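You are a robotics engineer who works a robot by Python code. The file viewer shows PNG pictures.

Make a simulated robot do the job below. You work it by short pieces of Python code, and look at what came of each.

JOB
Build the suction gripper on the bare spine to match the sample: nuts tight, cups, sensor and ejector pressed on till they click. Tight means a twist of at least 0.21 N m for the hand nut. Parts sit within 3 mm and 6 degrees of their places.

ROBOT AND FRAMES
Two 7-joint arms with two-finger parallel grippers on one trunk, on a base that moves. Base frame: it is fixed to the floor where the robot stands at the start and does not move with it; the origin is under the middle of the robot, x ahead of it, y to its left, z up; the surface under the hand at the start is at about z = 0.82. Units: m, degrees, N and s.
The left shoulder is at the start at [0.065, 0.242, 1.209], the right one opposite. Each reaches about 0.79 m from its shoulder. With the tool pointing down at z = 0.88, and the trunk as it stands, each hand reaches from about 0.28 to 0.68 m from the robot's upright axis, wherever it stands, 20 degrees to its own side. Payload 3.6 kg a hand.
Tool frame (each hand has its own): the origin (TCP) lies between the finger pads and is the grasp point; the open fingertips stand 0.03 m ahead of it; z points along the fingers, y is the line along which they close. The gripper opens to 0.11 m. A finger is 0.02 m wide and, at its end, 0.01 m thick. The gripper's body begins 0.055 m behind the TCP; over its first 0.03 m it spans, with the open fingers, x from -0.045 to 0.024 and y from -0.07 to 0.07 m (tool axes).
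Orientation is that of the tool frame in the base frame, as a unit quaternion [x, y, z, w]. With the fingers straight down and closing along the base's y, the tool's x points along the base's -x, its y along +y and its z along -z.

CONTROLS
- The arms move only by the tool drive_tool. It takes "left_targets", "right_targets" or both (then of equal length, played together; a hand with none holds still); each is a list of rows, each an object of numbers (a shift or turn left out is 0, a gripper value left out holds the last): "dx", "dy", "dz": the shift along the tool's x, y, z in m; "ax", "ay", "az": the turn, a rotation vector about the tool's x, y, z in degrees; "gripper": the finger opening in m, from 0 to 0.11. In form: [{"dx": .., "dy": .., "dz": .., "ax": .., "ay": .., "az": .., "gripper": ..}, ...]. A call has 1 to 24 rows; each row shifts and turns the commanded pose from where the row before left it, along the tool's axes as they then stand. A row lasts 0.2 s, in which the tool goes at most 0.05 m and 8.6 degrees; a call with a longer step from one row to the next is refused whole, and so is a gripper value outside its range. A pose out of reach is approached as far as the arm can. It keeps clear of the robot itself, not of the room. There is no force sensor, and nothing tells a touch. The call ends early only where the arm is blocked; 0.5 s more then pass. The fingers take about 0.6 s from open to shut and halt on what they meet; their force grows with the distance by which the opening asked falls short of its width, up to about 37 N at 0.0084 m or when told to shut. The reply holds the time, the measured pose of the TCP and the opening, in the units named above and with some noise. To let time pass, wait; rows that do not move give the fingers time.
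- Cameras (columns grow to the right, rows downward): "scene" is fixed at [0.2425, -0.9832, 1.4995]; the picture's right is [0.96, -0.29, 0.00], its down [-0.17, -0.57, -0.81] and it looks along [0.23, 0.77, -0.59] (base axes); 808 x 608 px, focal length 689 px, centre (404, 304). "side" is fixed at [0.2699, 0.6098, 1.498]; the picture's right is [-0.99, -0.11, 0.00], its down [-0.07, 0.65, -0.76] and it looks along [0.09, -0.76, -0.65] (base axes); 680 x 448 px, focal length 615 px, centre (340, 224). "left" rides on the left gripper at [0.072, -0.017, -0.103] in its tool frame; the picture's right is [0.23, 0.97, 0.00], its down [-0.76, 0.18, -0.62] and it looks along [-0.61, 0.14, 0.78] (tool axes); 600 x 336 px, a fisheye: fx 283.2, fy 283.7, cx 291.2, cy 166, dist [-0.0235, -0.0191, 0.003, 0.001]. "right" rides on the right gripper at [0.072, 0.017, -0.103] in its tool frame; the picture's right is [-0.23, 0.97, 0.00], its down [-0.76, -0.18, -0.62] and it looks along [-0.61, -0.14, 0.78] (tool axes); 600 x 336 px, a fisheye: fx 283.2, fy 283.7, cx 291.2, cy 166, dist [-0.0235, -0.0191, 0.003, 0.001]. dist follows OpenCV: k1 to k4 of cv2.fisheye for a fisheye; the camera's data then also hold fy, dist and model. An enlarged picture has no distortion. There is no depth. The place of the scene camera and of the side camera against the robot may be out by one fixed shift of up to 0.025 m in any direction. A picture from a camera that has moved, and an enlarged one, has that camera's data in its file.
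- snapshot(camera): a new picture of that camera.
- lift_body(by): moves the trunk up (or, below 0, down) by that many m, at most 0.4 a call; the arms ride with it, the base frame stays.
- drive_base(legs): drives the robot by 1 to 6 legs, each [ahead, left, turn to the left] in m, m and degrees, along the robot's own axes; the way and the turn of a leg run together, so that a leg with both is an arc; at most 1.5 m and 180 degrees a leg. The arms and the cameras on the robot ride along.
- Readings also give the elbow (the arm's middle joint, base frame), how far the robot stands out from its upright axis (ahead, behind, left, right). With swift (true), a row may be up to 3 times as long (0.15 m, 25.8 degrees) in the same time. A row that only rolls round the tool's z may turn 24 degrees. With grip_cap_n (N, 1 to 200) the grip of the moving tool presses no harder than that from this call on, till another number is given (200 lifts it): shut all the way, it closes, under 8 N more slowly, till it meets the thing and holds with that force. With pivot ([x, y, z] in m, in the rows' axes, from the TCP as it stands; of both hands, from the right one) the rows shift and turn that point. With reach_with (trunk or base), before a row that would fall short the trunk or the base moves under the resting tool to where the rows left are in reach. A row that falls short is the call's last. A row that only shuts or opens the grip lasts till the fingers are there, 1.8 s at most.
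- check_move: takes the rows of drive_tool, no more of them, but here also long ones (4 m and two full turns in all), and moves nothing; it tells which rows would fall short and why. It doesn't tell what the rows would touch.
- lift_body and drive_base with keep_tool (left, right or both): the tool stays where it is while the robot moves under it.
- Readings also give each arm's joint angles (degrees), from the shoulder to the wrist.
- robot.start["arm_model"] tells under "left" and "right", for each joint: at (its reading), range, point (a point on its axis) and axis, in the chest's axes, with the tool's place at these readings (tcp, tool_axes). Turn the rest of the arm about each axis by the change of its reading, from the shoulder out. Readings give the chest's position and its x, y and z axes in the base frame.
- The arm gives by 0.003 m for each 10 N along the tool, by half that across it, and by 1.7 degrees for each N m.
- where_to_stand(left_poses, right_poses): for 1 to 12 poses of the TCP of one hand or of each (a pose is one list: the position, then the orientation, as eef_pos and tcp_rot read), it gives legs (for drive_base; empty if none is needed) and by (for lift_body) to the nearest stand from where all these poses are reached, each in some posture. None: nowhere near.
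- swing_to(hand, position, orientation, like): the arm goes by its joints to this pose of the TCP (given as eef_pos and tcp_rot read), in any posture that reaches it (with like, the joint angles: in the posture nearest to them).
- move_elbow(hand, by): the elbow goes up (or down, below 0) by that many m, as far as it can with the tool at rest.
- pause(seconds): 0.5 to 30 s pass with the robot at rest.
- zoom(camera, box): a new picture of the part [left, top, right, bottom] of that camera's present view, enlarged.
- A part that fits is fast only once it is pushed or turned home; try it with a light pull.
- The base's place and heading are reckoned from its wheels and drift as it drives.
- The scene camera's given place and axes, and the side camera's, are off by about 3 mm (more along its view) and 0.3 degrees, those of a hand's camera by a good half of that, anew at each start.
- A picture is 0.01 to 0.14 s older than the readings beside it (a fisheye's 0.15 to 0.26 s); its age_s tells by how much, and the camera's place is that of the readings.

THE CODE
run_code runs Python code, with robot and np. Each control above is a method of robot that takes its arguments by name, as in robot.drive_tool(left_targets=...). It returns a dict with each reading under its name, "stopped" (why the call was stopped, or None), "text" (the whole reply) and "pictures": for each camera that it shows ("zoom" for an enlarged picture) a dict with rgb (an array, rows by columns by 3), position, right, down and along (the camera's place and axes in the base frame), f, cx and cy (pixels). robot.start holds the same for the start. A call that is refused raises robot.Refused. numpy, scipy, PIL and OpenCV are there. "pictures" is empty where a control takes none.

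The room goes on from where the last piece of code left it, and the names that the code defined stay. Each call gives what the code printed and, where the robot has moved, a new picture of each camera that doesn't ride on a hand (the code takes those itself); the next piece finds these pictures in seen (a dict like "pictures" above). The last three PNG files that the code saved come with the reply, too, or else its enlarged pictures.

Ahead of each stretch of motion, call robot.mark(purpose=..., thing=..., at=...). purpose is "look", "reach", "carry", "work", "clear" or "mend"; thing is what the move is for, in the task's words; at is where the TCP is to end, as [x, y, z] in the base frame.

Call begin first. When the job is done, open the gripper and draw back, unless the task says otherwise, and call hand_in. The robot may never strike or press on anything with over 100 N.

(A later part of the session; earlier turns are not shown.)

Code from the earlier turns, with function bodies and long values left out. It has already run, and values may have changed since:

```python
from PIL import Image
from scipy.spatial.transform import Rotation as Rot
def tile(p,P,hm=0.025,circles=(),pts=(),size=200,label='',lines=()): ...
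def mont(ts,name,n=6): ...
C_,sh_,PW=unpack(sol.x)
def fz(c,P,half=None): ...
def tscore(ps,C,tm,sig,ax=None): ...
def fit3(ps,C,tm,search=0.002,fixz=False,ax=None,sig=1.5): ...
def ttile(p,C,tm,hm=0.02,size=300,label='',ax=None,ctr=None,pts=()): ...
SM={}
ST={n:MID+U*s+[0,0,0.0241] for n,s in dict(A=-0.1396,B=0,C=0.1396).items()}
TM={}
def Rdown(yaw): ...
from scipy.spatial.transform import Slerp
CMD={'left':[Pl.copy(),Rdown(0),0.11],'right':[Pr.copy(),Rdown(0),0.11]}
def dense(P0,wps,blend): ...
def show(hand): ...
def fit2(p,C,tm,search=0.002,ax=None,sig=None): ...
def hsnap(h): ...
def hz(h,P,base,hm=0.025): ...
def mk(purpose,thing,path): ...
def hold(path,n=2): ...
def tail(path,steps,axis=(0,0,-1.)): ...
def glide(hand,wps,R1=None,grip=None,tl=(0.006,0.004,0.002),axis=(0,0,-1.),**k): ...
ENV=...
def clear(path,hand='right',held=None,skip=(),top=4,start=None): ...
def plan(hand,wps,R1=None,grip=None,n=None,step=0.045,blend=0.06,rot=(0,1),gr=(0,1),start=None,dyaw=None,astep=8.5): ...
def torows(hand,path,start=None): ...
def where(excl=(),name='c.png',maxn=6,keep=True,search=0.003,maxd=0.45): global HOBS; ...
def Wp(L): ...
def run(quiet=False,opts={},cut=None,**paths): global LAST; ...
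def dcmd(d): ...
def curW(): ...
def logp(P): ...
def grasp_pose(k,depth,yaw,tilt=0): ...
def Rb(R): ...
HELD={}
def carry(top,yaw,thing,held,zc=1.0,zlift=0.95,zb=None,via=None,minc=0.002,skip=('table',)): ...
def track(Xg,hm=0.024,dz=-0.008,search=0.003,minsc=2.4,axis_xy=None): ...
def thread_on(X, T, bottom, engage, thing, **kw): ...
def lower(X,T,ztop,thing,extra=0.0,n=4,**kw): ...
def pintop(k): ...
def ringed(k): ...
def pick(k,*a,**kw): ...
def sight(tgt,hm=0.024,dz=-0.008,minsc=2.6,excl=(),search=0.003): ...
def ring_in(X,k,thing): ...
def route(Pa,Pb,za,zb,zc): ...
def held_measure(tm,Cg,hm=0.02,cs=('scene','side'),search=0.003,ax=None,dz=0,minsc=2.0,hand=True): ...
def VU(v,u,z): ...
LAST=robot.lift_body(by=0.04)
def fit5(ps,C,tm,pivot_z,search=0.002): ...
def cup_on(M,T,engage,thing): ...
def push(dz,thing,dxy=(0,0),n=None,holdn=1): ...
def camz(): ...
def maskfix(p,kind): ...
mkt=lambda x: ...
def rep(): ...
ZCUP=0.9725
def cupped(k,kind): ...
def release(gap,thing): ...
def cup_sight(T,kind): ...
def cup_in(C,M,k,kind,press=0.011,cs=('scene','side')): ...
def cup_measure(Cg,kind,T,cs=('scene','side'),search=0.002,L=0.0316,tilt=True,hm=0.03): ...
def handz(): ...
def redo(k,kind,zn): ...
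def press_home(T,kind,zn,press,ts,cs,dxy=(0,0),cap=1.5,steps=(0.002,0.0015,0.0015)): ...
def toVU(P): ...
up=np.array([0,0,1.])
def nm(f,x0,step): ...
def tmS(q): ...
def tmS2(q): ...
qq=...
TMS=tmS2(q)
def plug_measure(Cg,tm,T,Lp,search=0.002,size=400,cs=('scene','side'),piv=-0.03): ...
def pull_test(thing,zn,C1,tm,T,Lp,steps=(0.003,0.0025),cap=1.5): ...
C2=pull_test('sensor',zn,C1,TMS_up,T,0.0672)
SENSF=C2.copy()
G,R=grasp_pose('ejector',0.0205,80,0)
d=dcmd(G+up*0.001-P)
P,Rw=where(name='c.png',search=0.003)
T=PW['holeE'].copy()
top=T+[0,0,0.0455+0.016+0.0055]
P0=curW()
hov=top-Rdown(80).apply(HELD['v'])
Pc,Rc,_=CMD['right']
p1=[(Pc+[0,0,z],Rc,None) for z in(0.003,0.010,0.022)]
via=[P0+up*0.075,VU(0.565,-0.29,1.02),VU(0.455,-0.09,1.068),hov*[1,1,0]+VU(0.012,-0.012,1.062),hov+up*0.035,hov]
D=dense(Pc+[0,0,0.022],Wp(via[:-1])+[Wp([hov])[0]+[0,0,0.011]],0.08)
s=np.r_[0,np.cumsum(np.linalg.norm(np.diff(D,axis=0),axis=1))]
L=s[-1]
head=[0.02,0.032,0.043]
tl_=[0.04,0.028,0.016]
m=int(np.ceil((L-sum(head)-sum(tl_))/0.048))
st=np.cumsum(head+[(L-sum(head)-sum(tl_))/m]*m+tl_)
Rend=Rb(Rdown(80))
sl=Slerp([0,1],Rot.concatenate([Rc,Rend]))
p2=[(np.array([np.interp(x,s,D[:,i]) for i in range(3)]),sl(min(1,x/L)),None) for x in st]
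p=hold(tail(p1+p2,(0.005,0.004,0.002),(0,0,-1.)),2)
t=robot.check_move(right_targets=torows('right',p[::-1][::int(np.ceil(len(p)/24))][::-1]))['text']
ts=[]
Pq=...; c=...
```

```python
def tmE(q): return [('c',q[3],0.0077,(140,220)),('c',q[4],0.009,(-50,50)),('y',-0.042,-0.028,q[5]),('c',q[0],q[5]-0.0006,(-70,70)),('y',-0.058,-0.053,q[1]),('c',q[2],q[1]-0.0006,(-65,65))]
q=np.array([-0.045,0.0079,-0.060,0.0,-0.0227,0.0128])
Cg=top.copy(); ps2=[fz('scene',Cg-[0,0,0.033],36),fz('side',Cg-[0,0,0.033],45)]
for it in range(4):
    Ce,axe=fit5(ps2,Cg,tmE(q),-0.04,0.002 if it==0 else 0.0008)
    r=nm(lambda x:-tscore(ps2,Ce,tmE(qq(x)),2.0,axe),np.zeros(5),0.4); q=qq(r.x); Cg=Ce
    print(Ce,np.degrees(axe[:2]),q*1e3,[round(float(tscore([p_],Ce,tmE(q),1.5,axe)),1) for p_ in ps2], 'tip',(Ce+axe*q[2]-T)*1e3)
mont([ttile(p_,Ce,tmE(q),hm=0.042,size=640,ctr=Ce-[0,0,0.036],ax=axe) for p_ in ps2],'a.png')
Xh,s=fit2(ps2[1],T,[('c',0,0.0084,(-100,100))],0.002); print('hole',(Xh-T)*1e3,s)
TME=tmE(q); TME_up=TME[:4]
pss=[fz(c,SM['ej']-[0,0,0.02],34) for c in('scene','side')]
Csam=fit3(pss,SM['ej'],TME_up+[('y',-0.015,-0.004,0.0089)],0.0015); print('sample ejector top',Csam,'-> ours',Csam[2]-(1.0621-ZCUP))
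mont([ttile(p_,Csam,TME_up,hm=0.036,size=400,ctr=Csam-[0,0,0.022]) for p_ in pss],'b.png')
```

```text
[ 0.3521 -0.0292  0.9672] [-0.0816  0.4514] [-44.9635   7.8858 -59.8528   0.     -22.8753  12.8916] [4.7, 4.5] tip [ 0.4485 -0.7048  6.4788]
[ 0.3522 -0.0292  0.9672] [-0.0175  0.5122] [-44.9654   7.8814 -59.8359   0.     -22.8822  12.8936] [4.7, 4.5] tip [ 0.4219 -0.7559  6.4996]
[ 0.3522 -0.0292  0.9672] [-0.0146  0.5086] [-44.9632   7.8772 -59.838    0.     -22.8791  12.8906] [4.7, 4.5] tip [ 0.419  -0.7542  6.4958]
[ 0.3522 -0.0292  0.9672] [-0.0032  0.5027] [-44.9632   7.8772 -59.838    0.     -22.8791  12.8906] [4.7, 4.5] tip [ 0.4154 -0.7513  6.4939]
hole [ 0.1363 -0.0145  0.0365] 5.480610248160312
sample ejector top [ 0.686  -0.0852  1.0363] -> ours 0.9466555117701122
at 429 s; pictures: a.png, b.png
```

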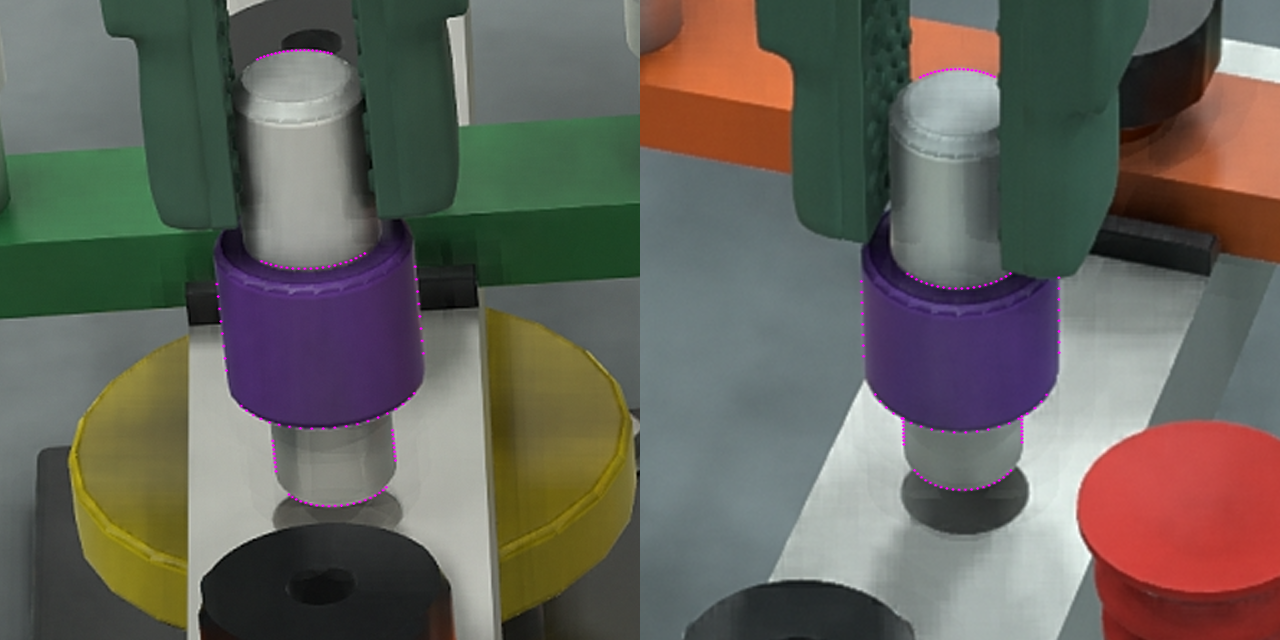

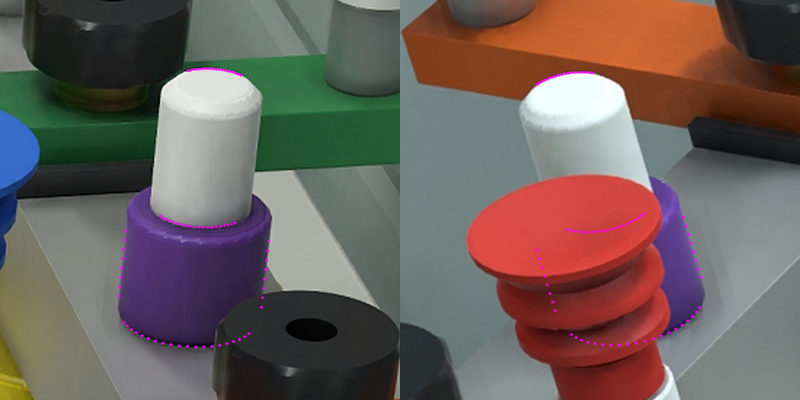

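```python
LE=0.0602; ZE=0.9466
tip=Ce-axe*LE
d=dcmd(T-tip)*0.8; P0,R0_,_=CMD['right']; dz=-(tip[2]-T[2]+0.004)
p=hold([(P0+[d[0]*.8,d[1]*.8,dz*.12],R0_,None),(P0+[d[0],d[1],dz*.35],R0_,None),(P0+[d[0],d[1],dz*.58],R0_,None),(P0+[d[0],d[1],dz*.8],R0_,None),(P0+[d[0],d[1],dz],R0_,None)],1)
mk('carry','ejector',p); run(right=p)
C,ax,ts=plug_measure(np.r_[T[:2],Ce[2]+dz+0.001],TME_up,T,LE,0.003); mont(ts,'a.png'); print('expected z',Ce[2]+dz)
assert T[2]-(C[2]-LE)>0.0028
zn=CMD['right'][0][2]-(C[2]-ZE)
dxy=dcmd(T-(C-ax*0.025))[:2]*0.5; print(dxy)
push(zn-0.011-CMD['right'][0][2],'ejector',dxy=dxy,n=8,holdn=1)
C1,ax1,t2=plug_measure(np.r_[T[:2],ZE],TME_up,T,LE,0.003); show('right')
mont(ts+t2,'a.png')
```

```text
right t 430.3 P [ 0.3517 -0.0344  0.9695] err mm [-1.1 -0.7 -0.7] rot err [-0.1  -0.18  0.18] gap 0.0163 q [47.1, 33.4, -63.3, 116.8, 101.7, -130.3, 83.3] elbow [0.4502, -0.2985, 1.1081] chest [0.0202, -0.1812, 1.3006]
top [ 0.3513 -0.0281  0.9569] tilt [-0.43  0.65] tip off [ 0.02  0.19 -4.17] [5.4, 4.7]
expected z 0.9570634376630079
[ 0.0001 -0.0003]
top [ 0.3517 -0.0289  0.9467] tilt [-0.45 -0.17] tip off [  0.36   0.29 -14.35] [4.0, 5.4]
right t 432.2 P [ 0.3534 -0.033   0.959 ] err mm [ 0.5  1.  10.1] rot err [-0.03 -0.26  0.18] gap 0.0163 q [45.3, 33.3, -62.8, 115.7, 98.8, -128.6, 80.7] elbow [0.4436, -0.3033, 1.1039] chest [0.0163, -0.1816, 1.3011]
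at 432 s; pictures: scene, side, a.png
```

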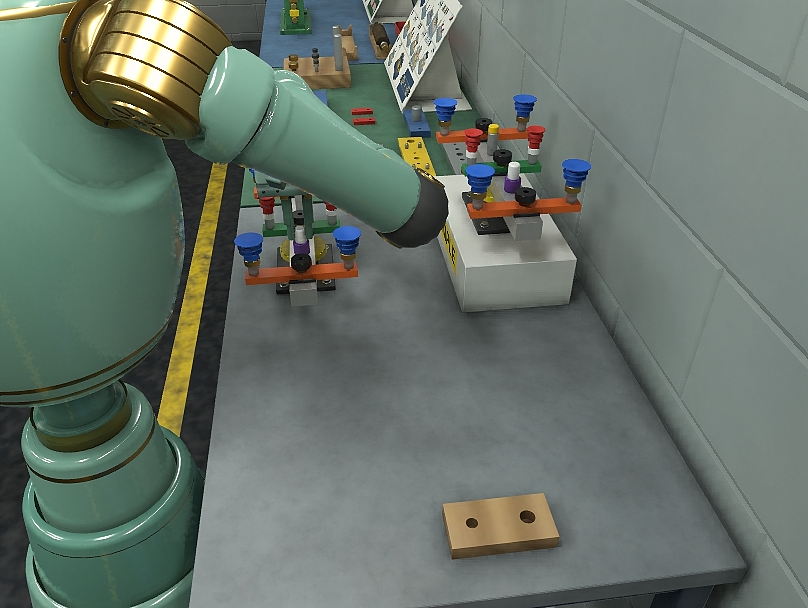

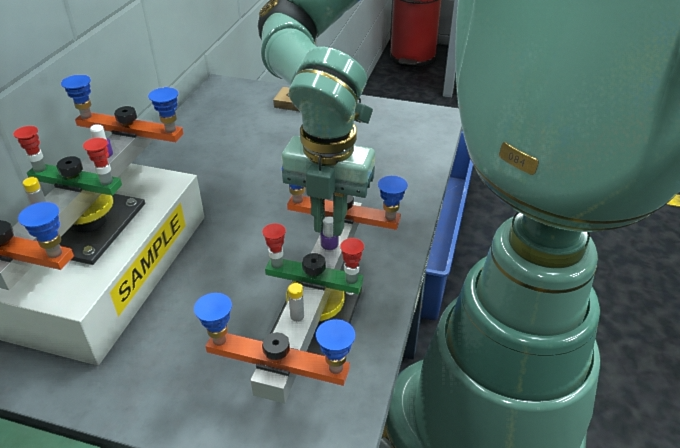

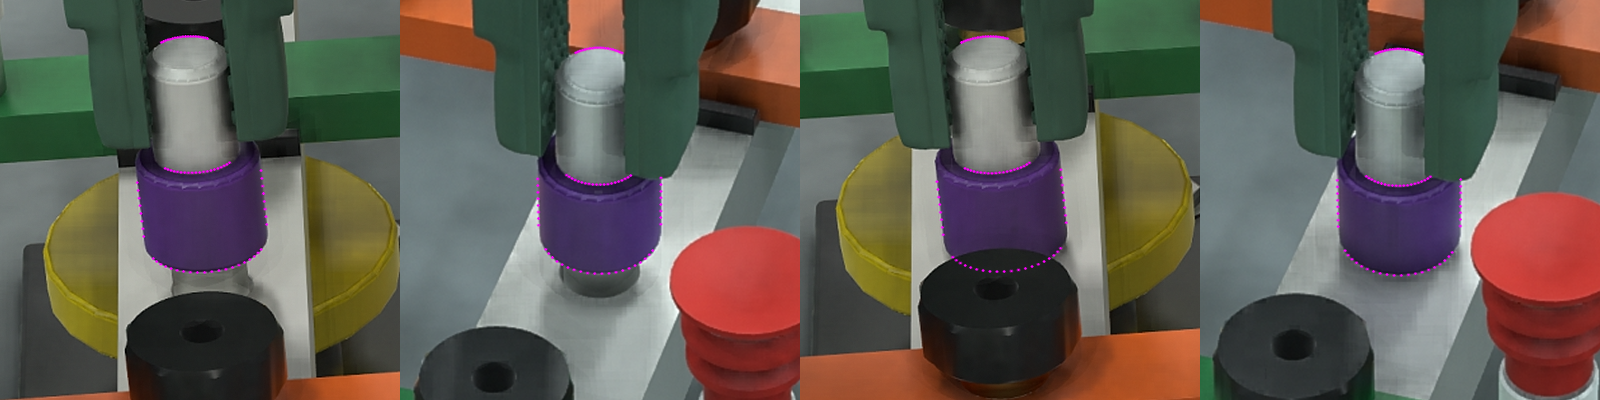

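```python
C2=pull_test('ejector',zn,C1,TME_up,T,LE)
```

```text
loosened gap 0.0177
top [ 0.3516 -0.0289  0.9467] tilt [-0.49 -0.22] tip off [  0.39   0.3  -14.35] [4.0, 5.5]
  aim 1.5: part rose -0.01 hand rose 0.11 err [ 0.4  0.9 -2.5] 0.0177
top [ 0.3517 -0.0289  0.9467] tilt [-0.43 -0.15] tip off [  0.36   0.23 -14.35] [4.1, 5.6]
  aim 4.0: part rose -0.01 hand rose 3.41 err [-0.4 -0.1 -2.3] 0.0177
at 436 s; pictures: scene, side, a.png
```

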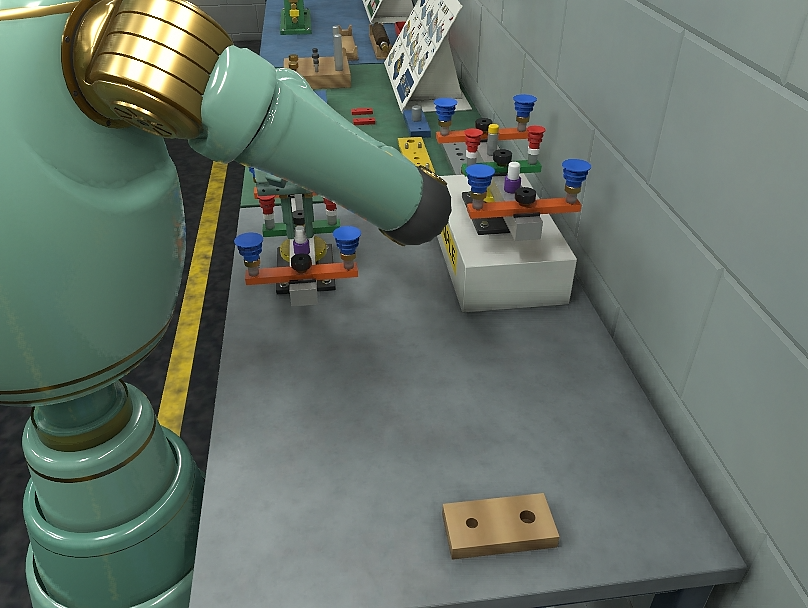

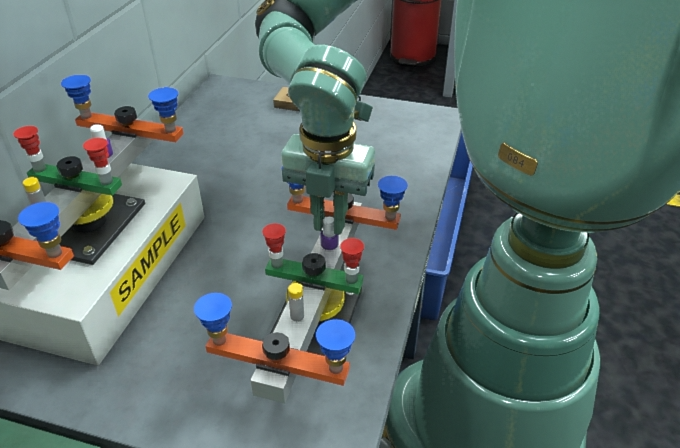

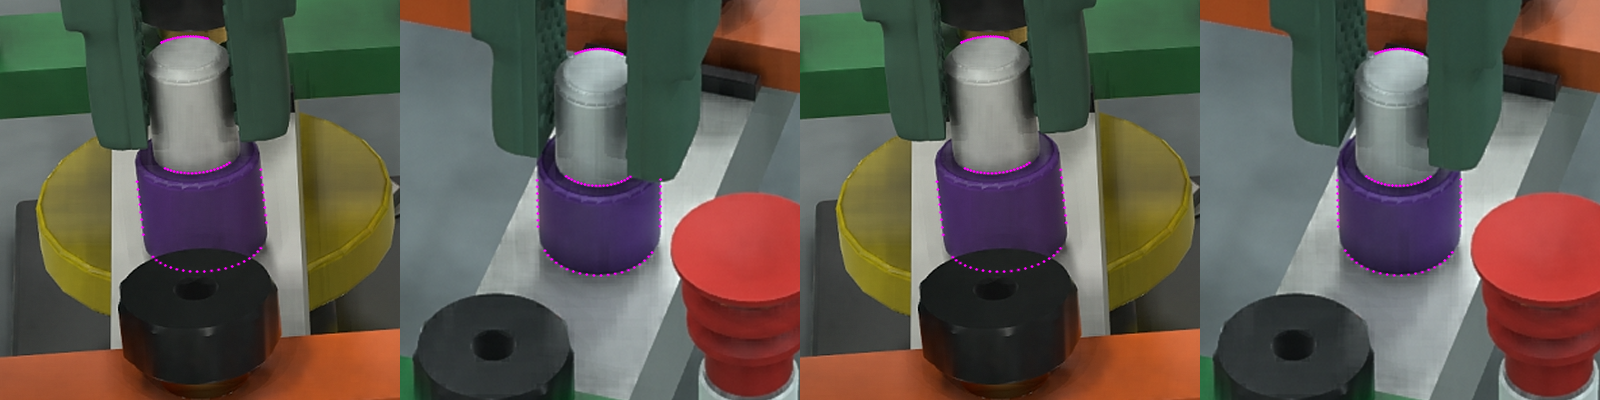

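```python
release(0.045,'ejector')
PW.pop('holeE'); ENV['ejM']=('c',np.r_[T[:2],0.9467],0.013,0.9,0.9467)
P0=curW()
via=[P0+VU(0,0,0.085),VU(0.46,-0.10,1.06),VU(0.535,-0.24,1.06)]
p=hold(plan('right',Wp(via),blend=0.08,step=0.049),1)
c=clear(p,top=5); assert c>0.004
t=robot.check_move(right_targets=torows('right',p))['text']; assert 'every row' in t,t
mk('clear','suction gripper',p); run(right=p)
print(LAST['left_finger_gap'],LAST['left_eef_pos'])
```

```text
clear: [('ejM', 9.2, 0), ('spine', 27.9, 0), ('cupAf', 40.9, 2), ('cupBn', 44.8, 0), ('cupBf', 46.0, 0)] of 12
right t 438.9 P [ 0.485  -0.3337  1.0584] err mm [-0.4  0.  -3.9] rot err [-0.    0.06  0.27] gap 0.0446 q [32.7, 112.8, -54.4, 135.2, 107.6, -70.2, 15.6] elbow [0.3963, -0.5675, 1.3976] chest [0.02, -0.1826, 1.3013]
0.0456 [-0.2876, 0.2634, 1.0699]
at 439 s; pictures: scene, side
```

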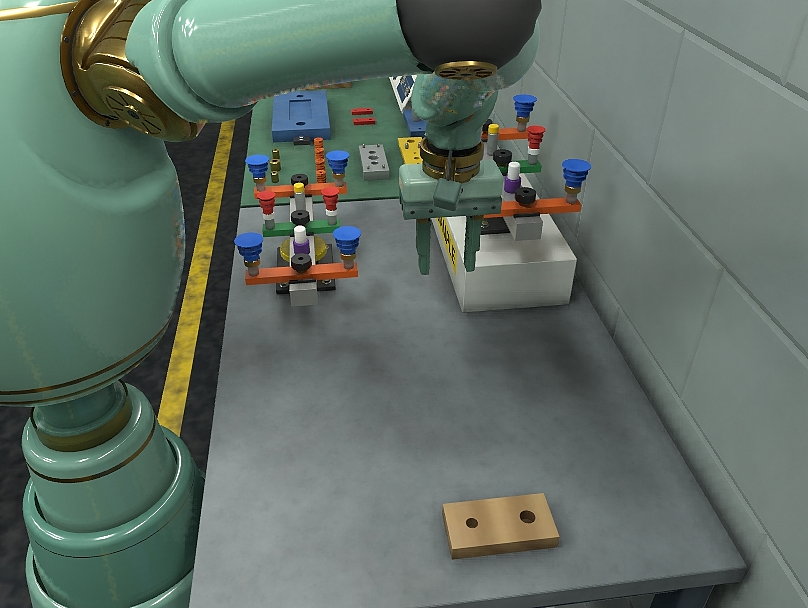

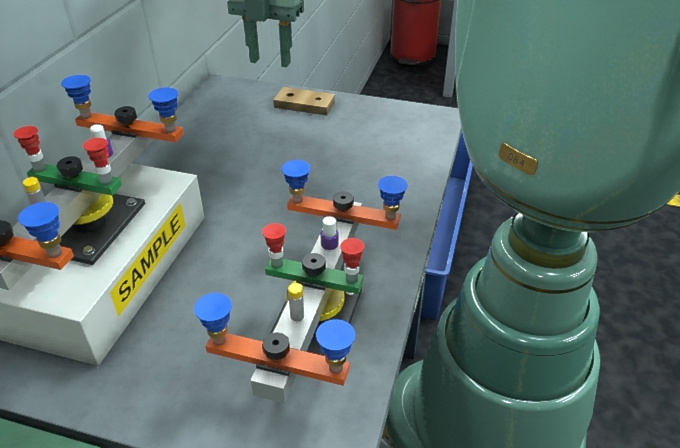

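```python
res={}
for k,kind in(('pinOAn','blue'),('pinOAf','blue'),('pinGBn','red'),('pinGBf','red'),('pinOCn','blue'),('pinOCf','blue')):
    Tk=pintop(k); print(k,end=' '); C,ax,M,t=cup_measure(np.r_[Tk[:2],ZCUP],kind,Tk,search=0.0015); res[k]=C
for n_ in 'ABC':
    Cg=np.r_[ST[n_][:2],0.9342]; ps=[fz(c,Cg) for c in('scene','side')]; res['nut'+n_]=fit3(ps,Cg,TM['nut'],0.0015); print('nut',n_,res['nut'+n_])
ps=[fz(c,SENSF-[0,0,0.02],36) for c in('scene','side')]; res['sens']=fit3(ps,SENSF,TMS[:2]+[('y',-0.024,-0.015,0.009),('y',-0.009,-0.003,0.0086)],0.0015)
ps=[fz(c,C2-[0,0,0.02],36) for c in('scene','side')]; res['ej']=fit3(ps,C2,TME_up+[('y',-0.015,-0.004,0.0089)],0.0015)
sam={'pinOAn':SM['blueAf'],'pinOAf':SM['blueAb'],'pinGBn':SM['redf'],'pinGBf':SM['redb'],'nutA':SM['nutA'],'nutB':SM['nutB'],'sens':np.array([0.7091,0.0524,1.0428]),'ej':Csam,'pinOCn':np.r_[ENV['samplecupCn'][1][:2],1.062],'pinOCf':np.r_[ENV['samplecupCf'][1][:2],1.062]}
o=SM['nutB']-res['nutB']
for k in sam: print(k,'off the sample (mm)',np.round((res[k]+o-sam[k])*1e3,1))
z1=robot.zoom(camera='side',box=[185,150,425,405])['pictures']['zoom']['rgb']; z2=robot.zoom(camera='side',box=[0,60,215,290])['pictures']['zoom']['rgb']; z3=robot.zoom(camera='scene',box=[222,145,382,310])['pictures']['zoom']['rgb']
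for z,nme in((z1,'a.png'),(z2,'b.png'),(z3,'c.png')): Image.fromarray(z).save(nme)
```

```text
pinOAn top [ 0.2692 -0.0857  0.9726] tilt deg [0.  0.1] mouth off mm [ 0.01 -0.16 -9.83] scores [9.8, 9.8]
pinOAf top [ 0.4109 -0.1096  0.9726] tilt deg [ 0.  -0.8] mouth off mm [ 0.16 -0.03 -9.72] scores [10.1, 9.9]
pinGBn top [0.3127 0.0482 0.9726] tilt deg [-0.1  0.3] mouth off mm [-0.07 -0.02 -9.82] scores [9.6, 10.0]
pinGBf top [0.4149 0.0311 0.9726] tilt deg [-0.2  0. ] mouth off mm [ 0.12 -0.   -9.58] scores [9.9, 10.2]
pinOCn top [0.3168 0.1893 0.9726] tilt deg [ 1.1 -0.2] mouth off mm [ 0.   -0.16 -9.83] scores [10.0, 6.6]
pinOCf top [0.4576 0.1659 0.9726] tilt deg [-0.5  0.3] mouth off mm [ 0.27 -0.17 -9.81] scores [10.1, 7.3]
nut A [ 0.3403 -0.0977  0.934 ]
nut B [0.3634 0.0399 0.934 ]
nut C [0.3865 0.1775 0.9339]
pinOAn off the sample (mm) [-0.4 -0.   0.3]
pinOAf off the sample (mm) [-0.2 -0.2  0.3]
pinGBn off the sample (mm) [ 0.4 -0.5  0.3]
pinGBf off the sample (mm) [ 0.4 -0.3  0.3]
nutA off the sample (mm) [-0.  0. -0.]
nutB off the sample (mm) [0. 0. 0.]
sens off the sample (mm) [ 0.2 -0.3  0.5]
ej off the sample (mm) [0.1 0.1 0.2]
pinOCn off the sample (mm) [ 1.  -0.2  0.3]
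pinOCf off the sample (mm) [0.3 0.3 0.4]
at 439 s; pictures: a.png, b.png, c.png
```

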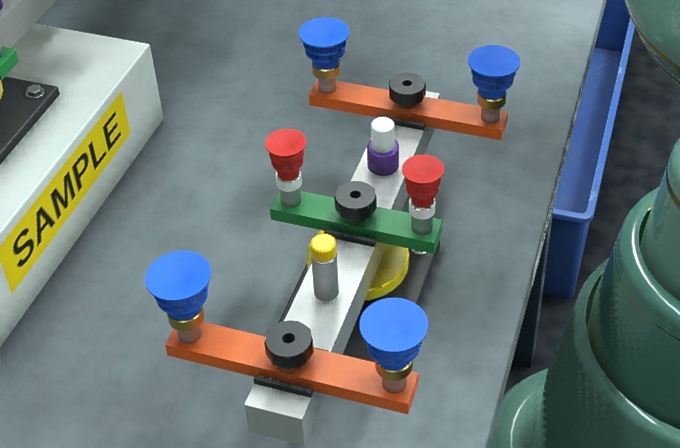

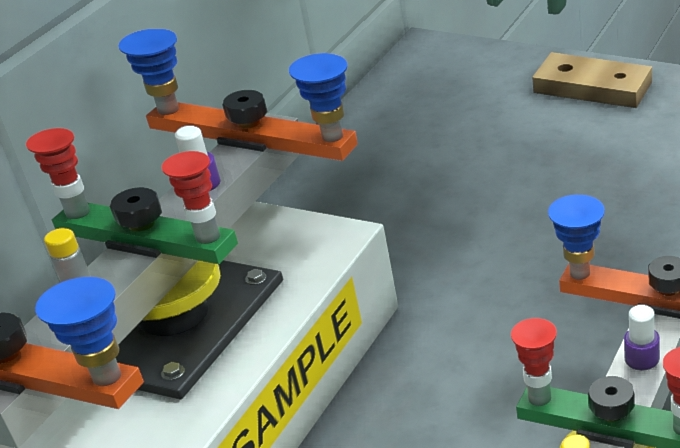

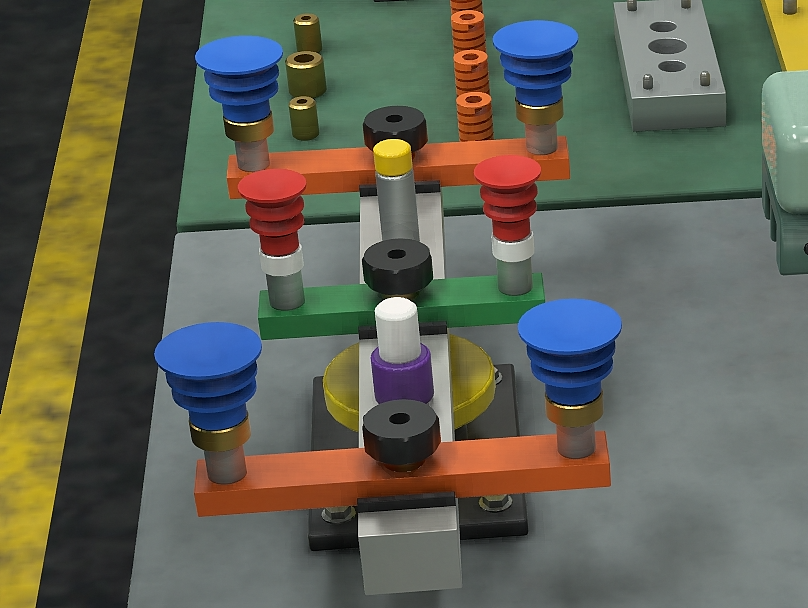

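Request:
hand_in()

```text
Handed in.
```

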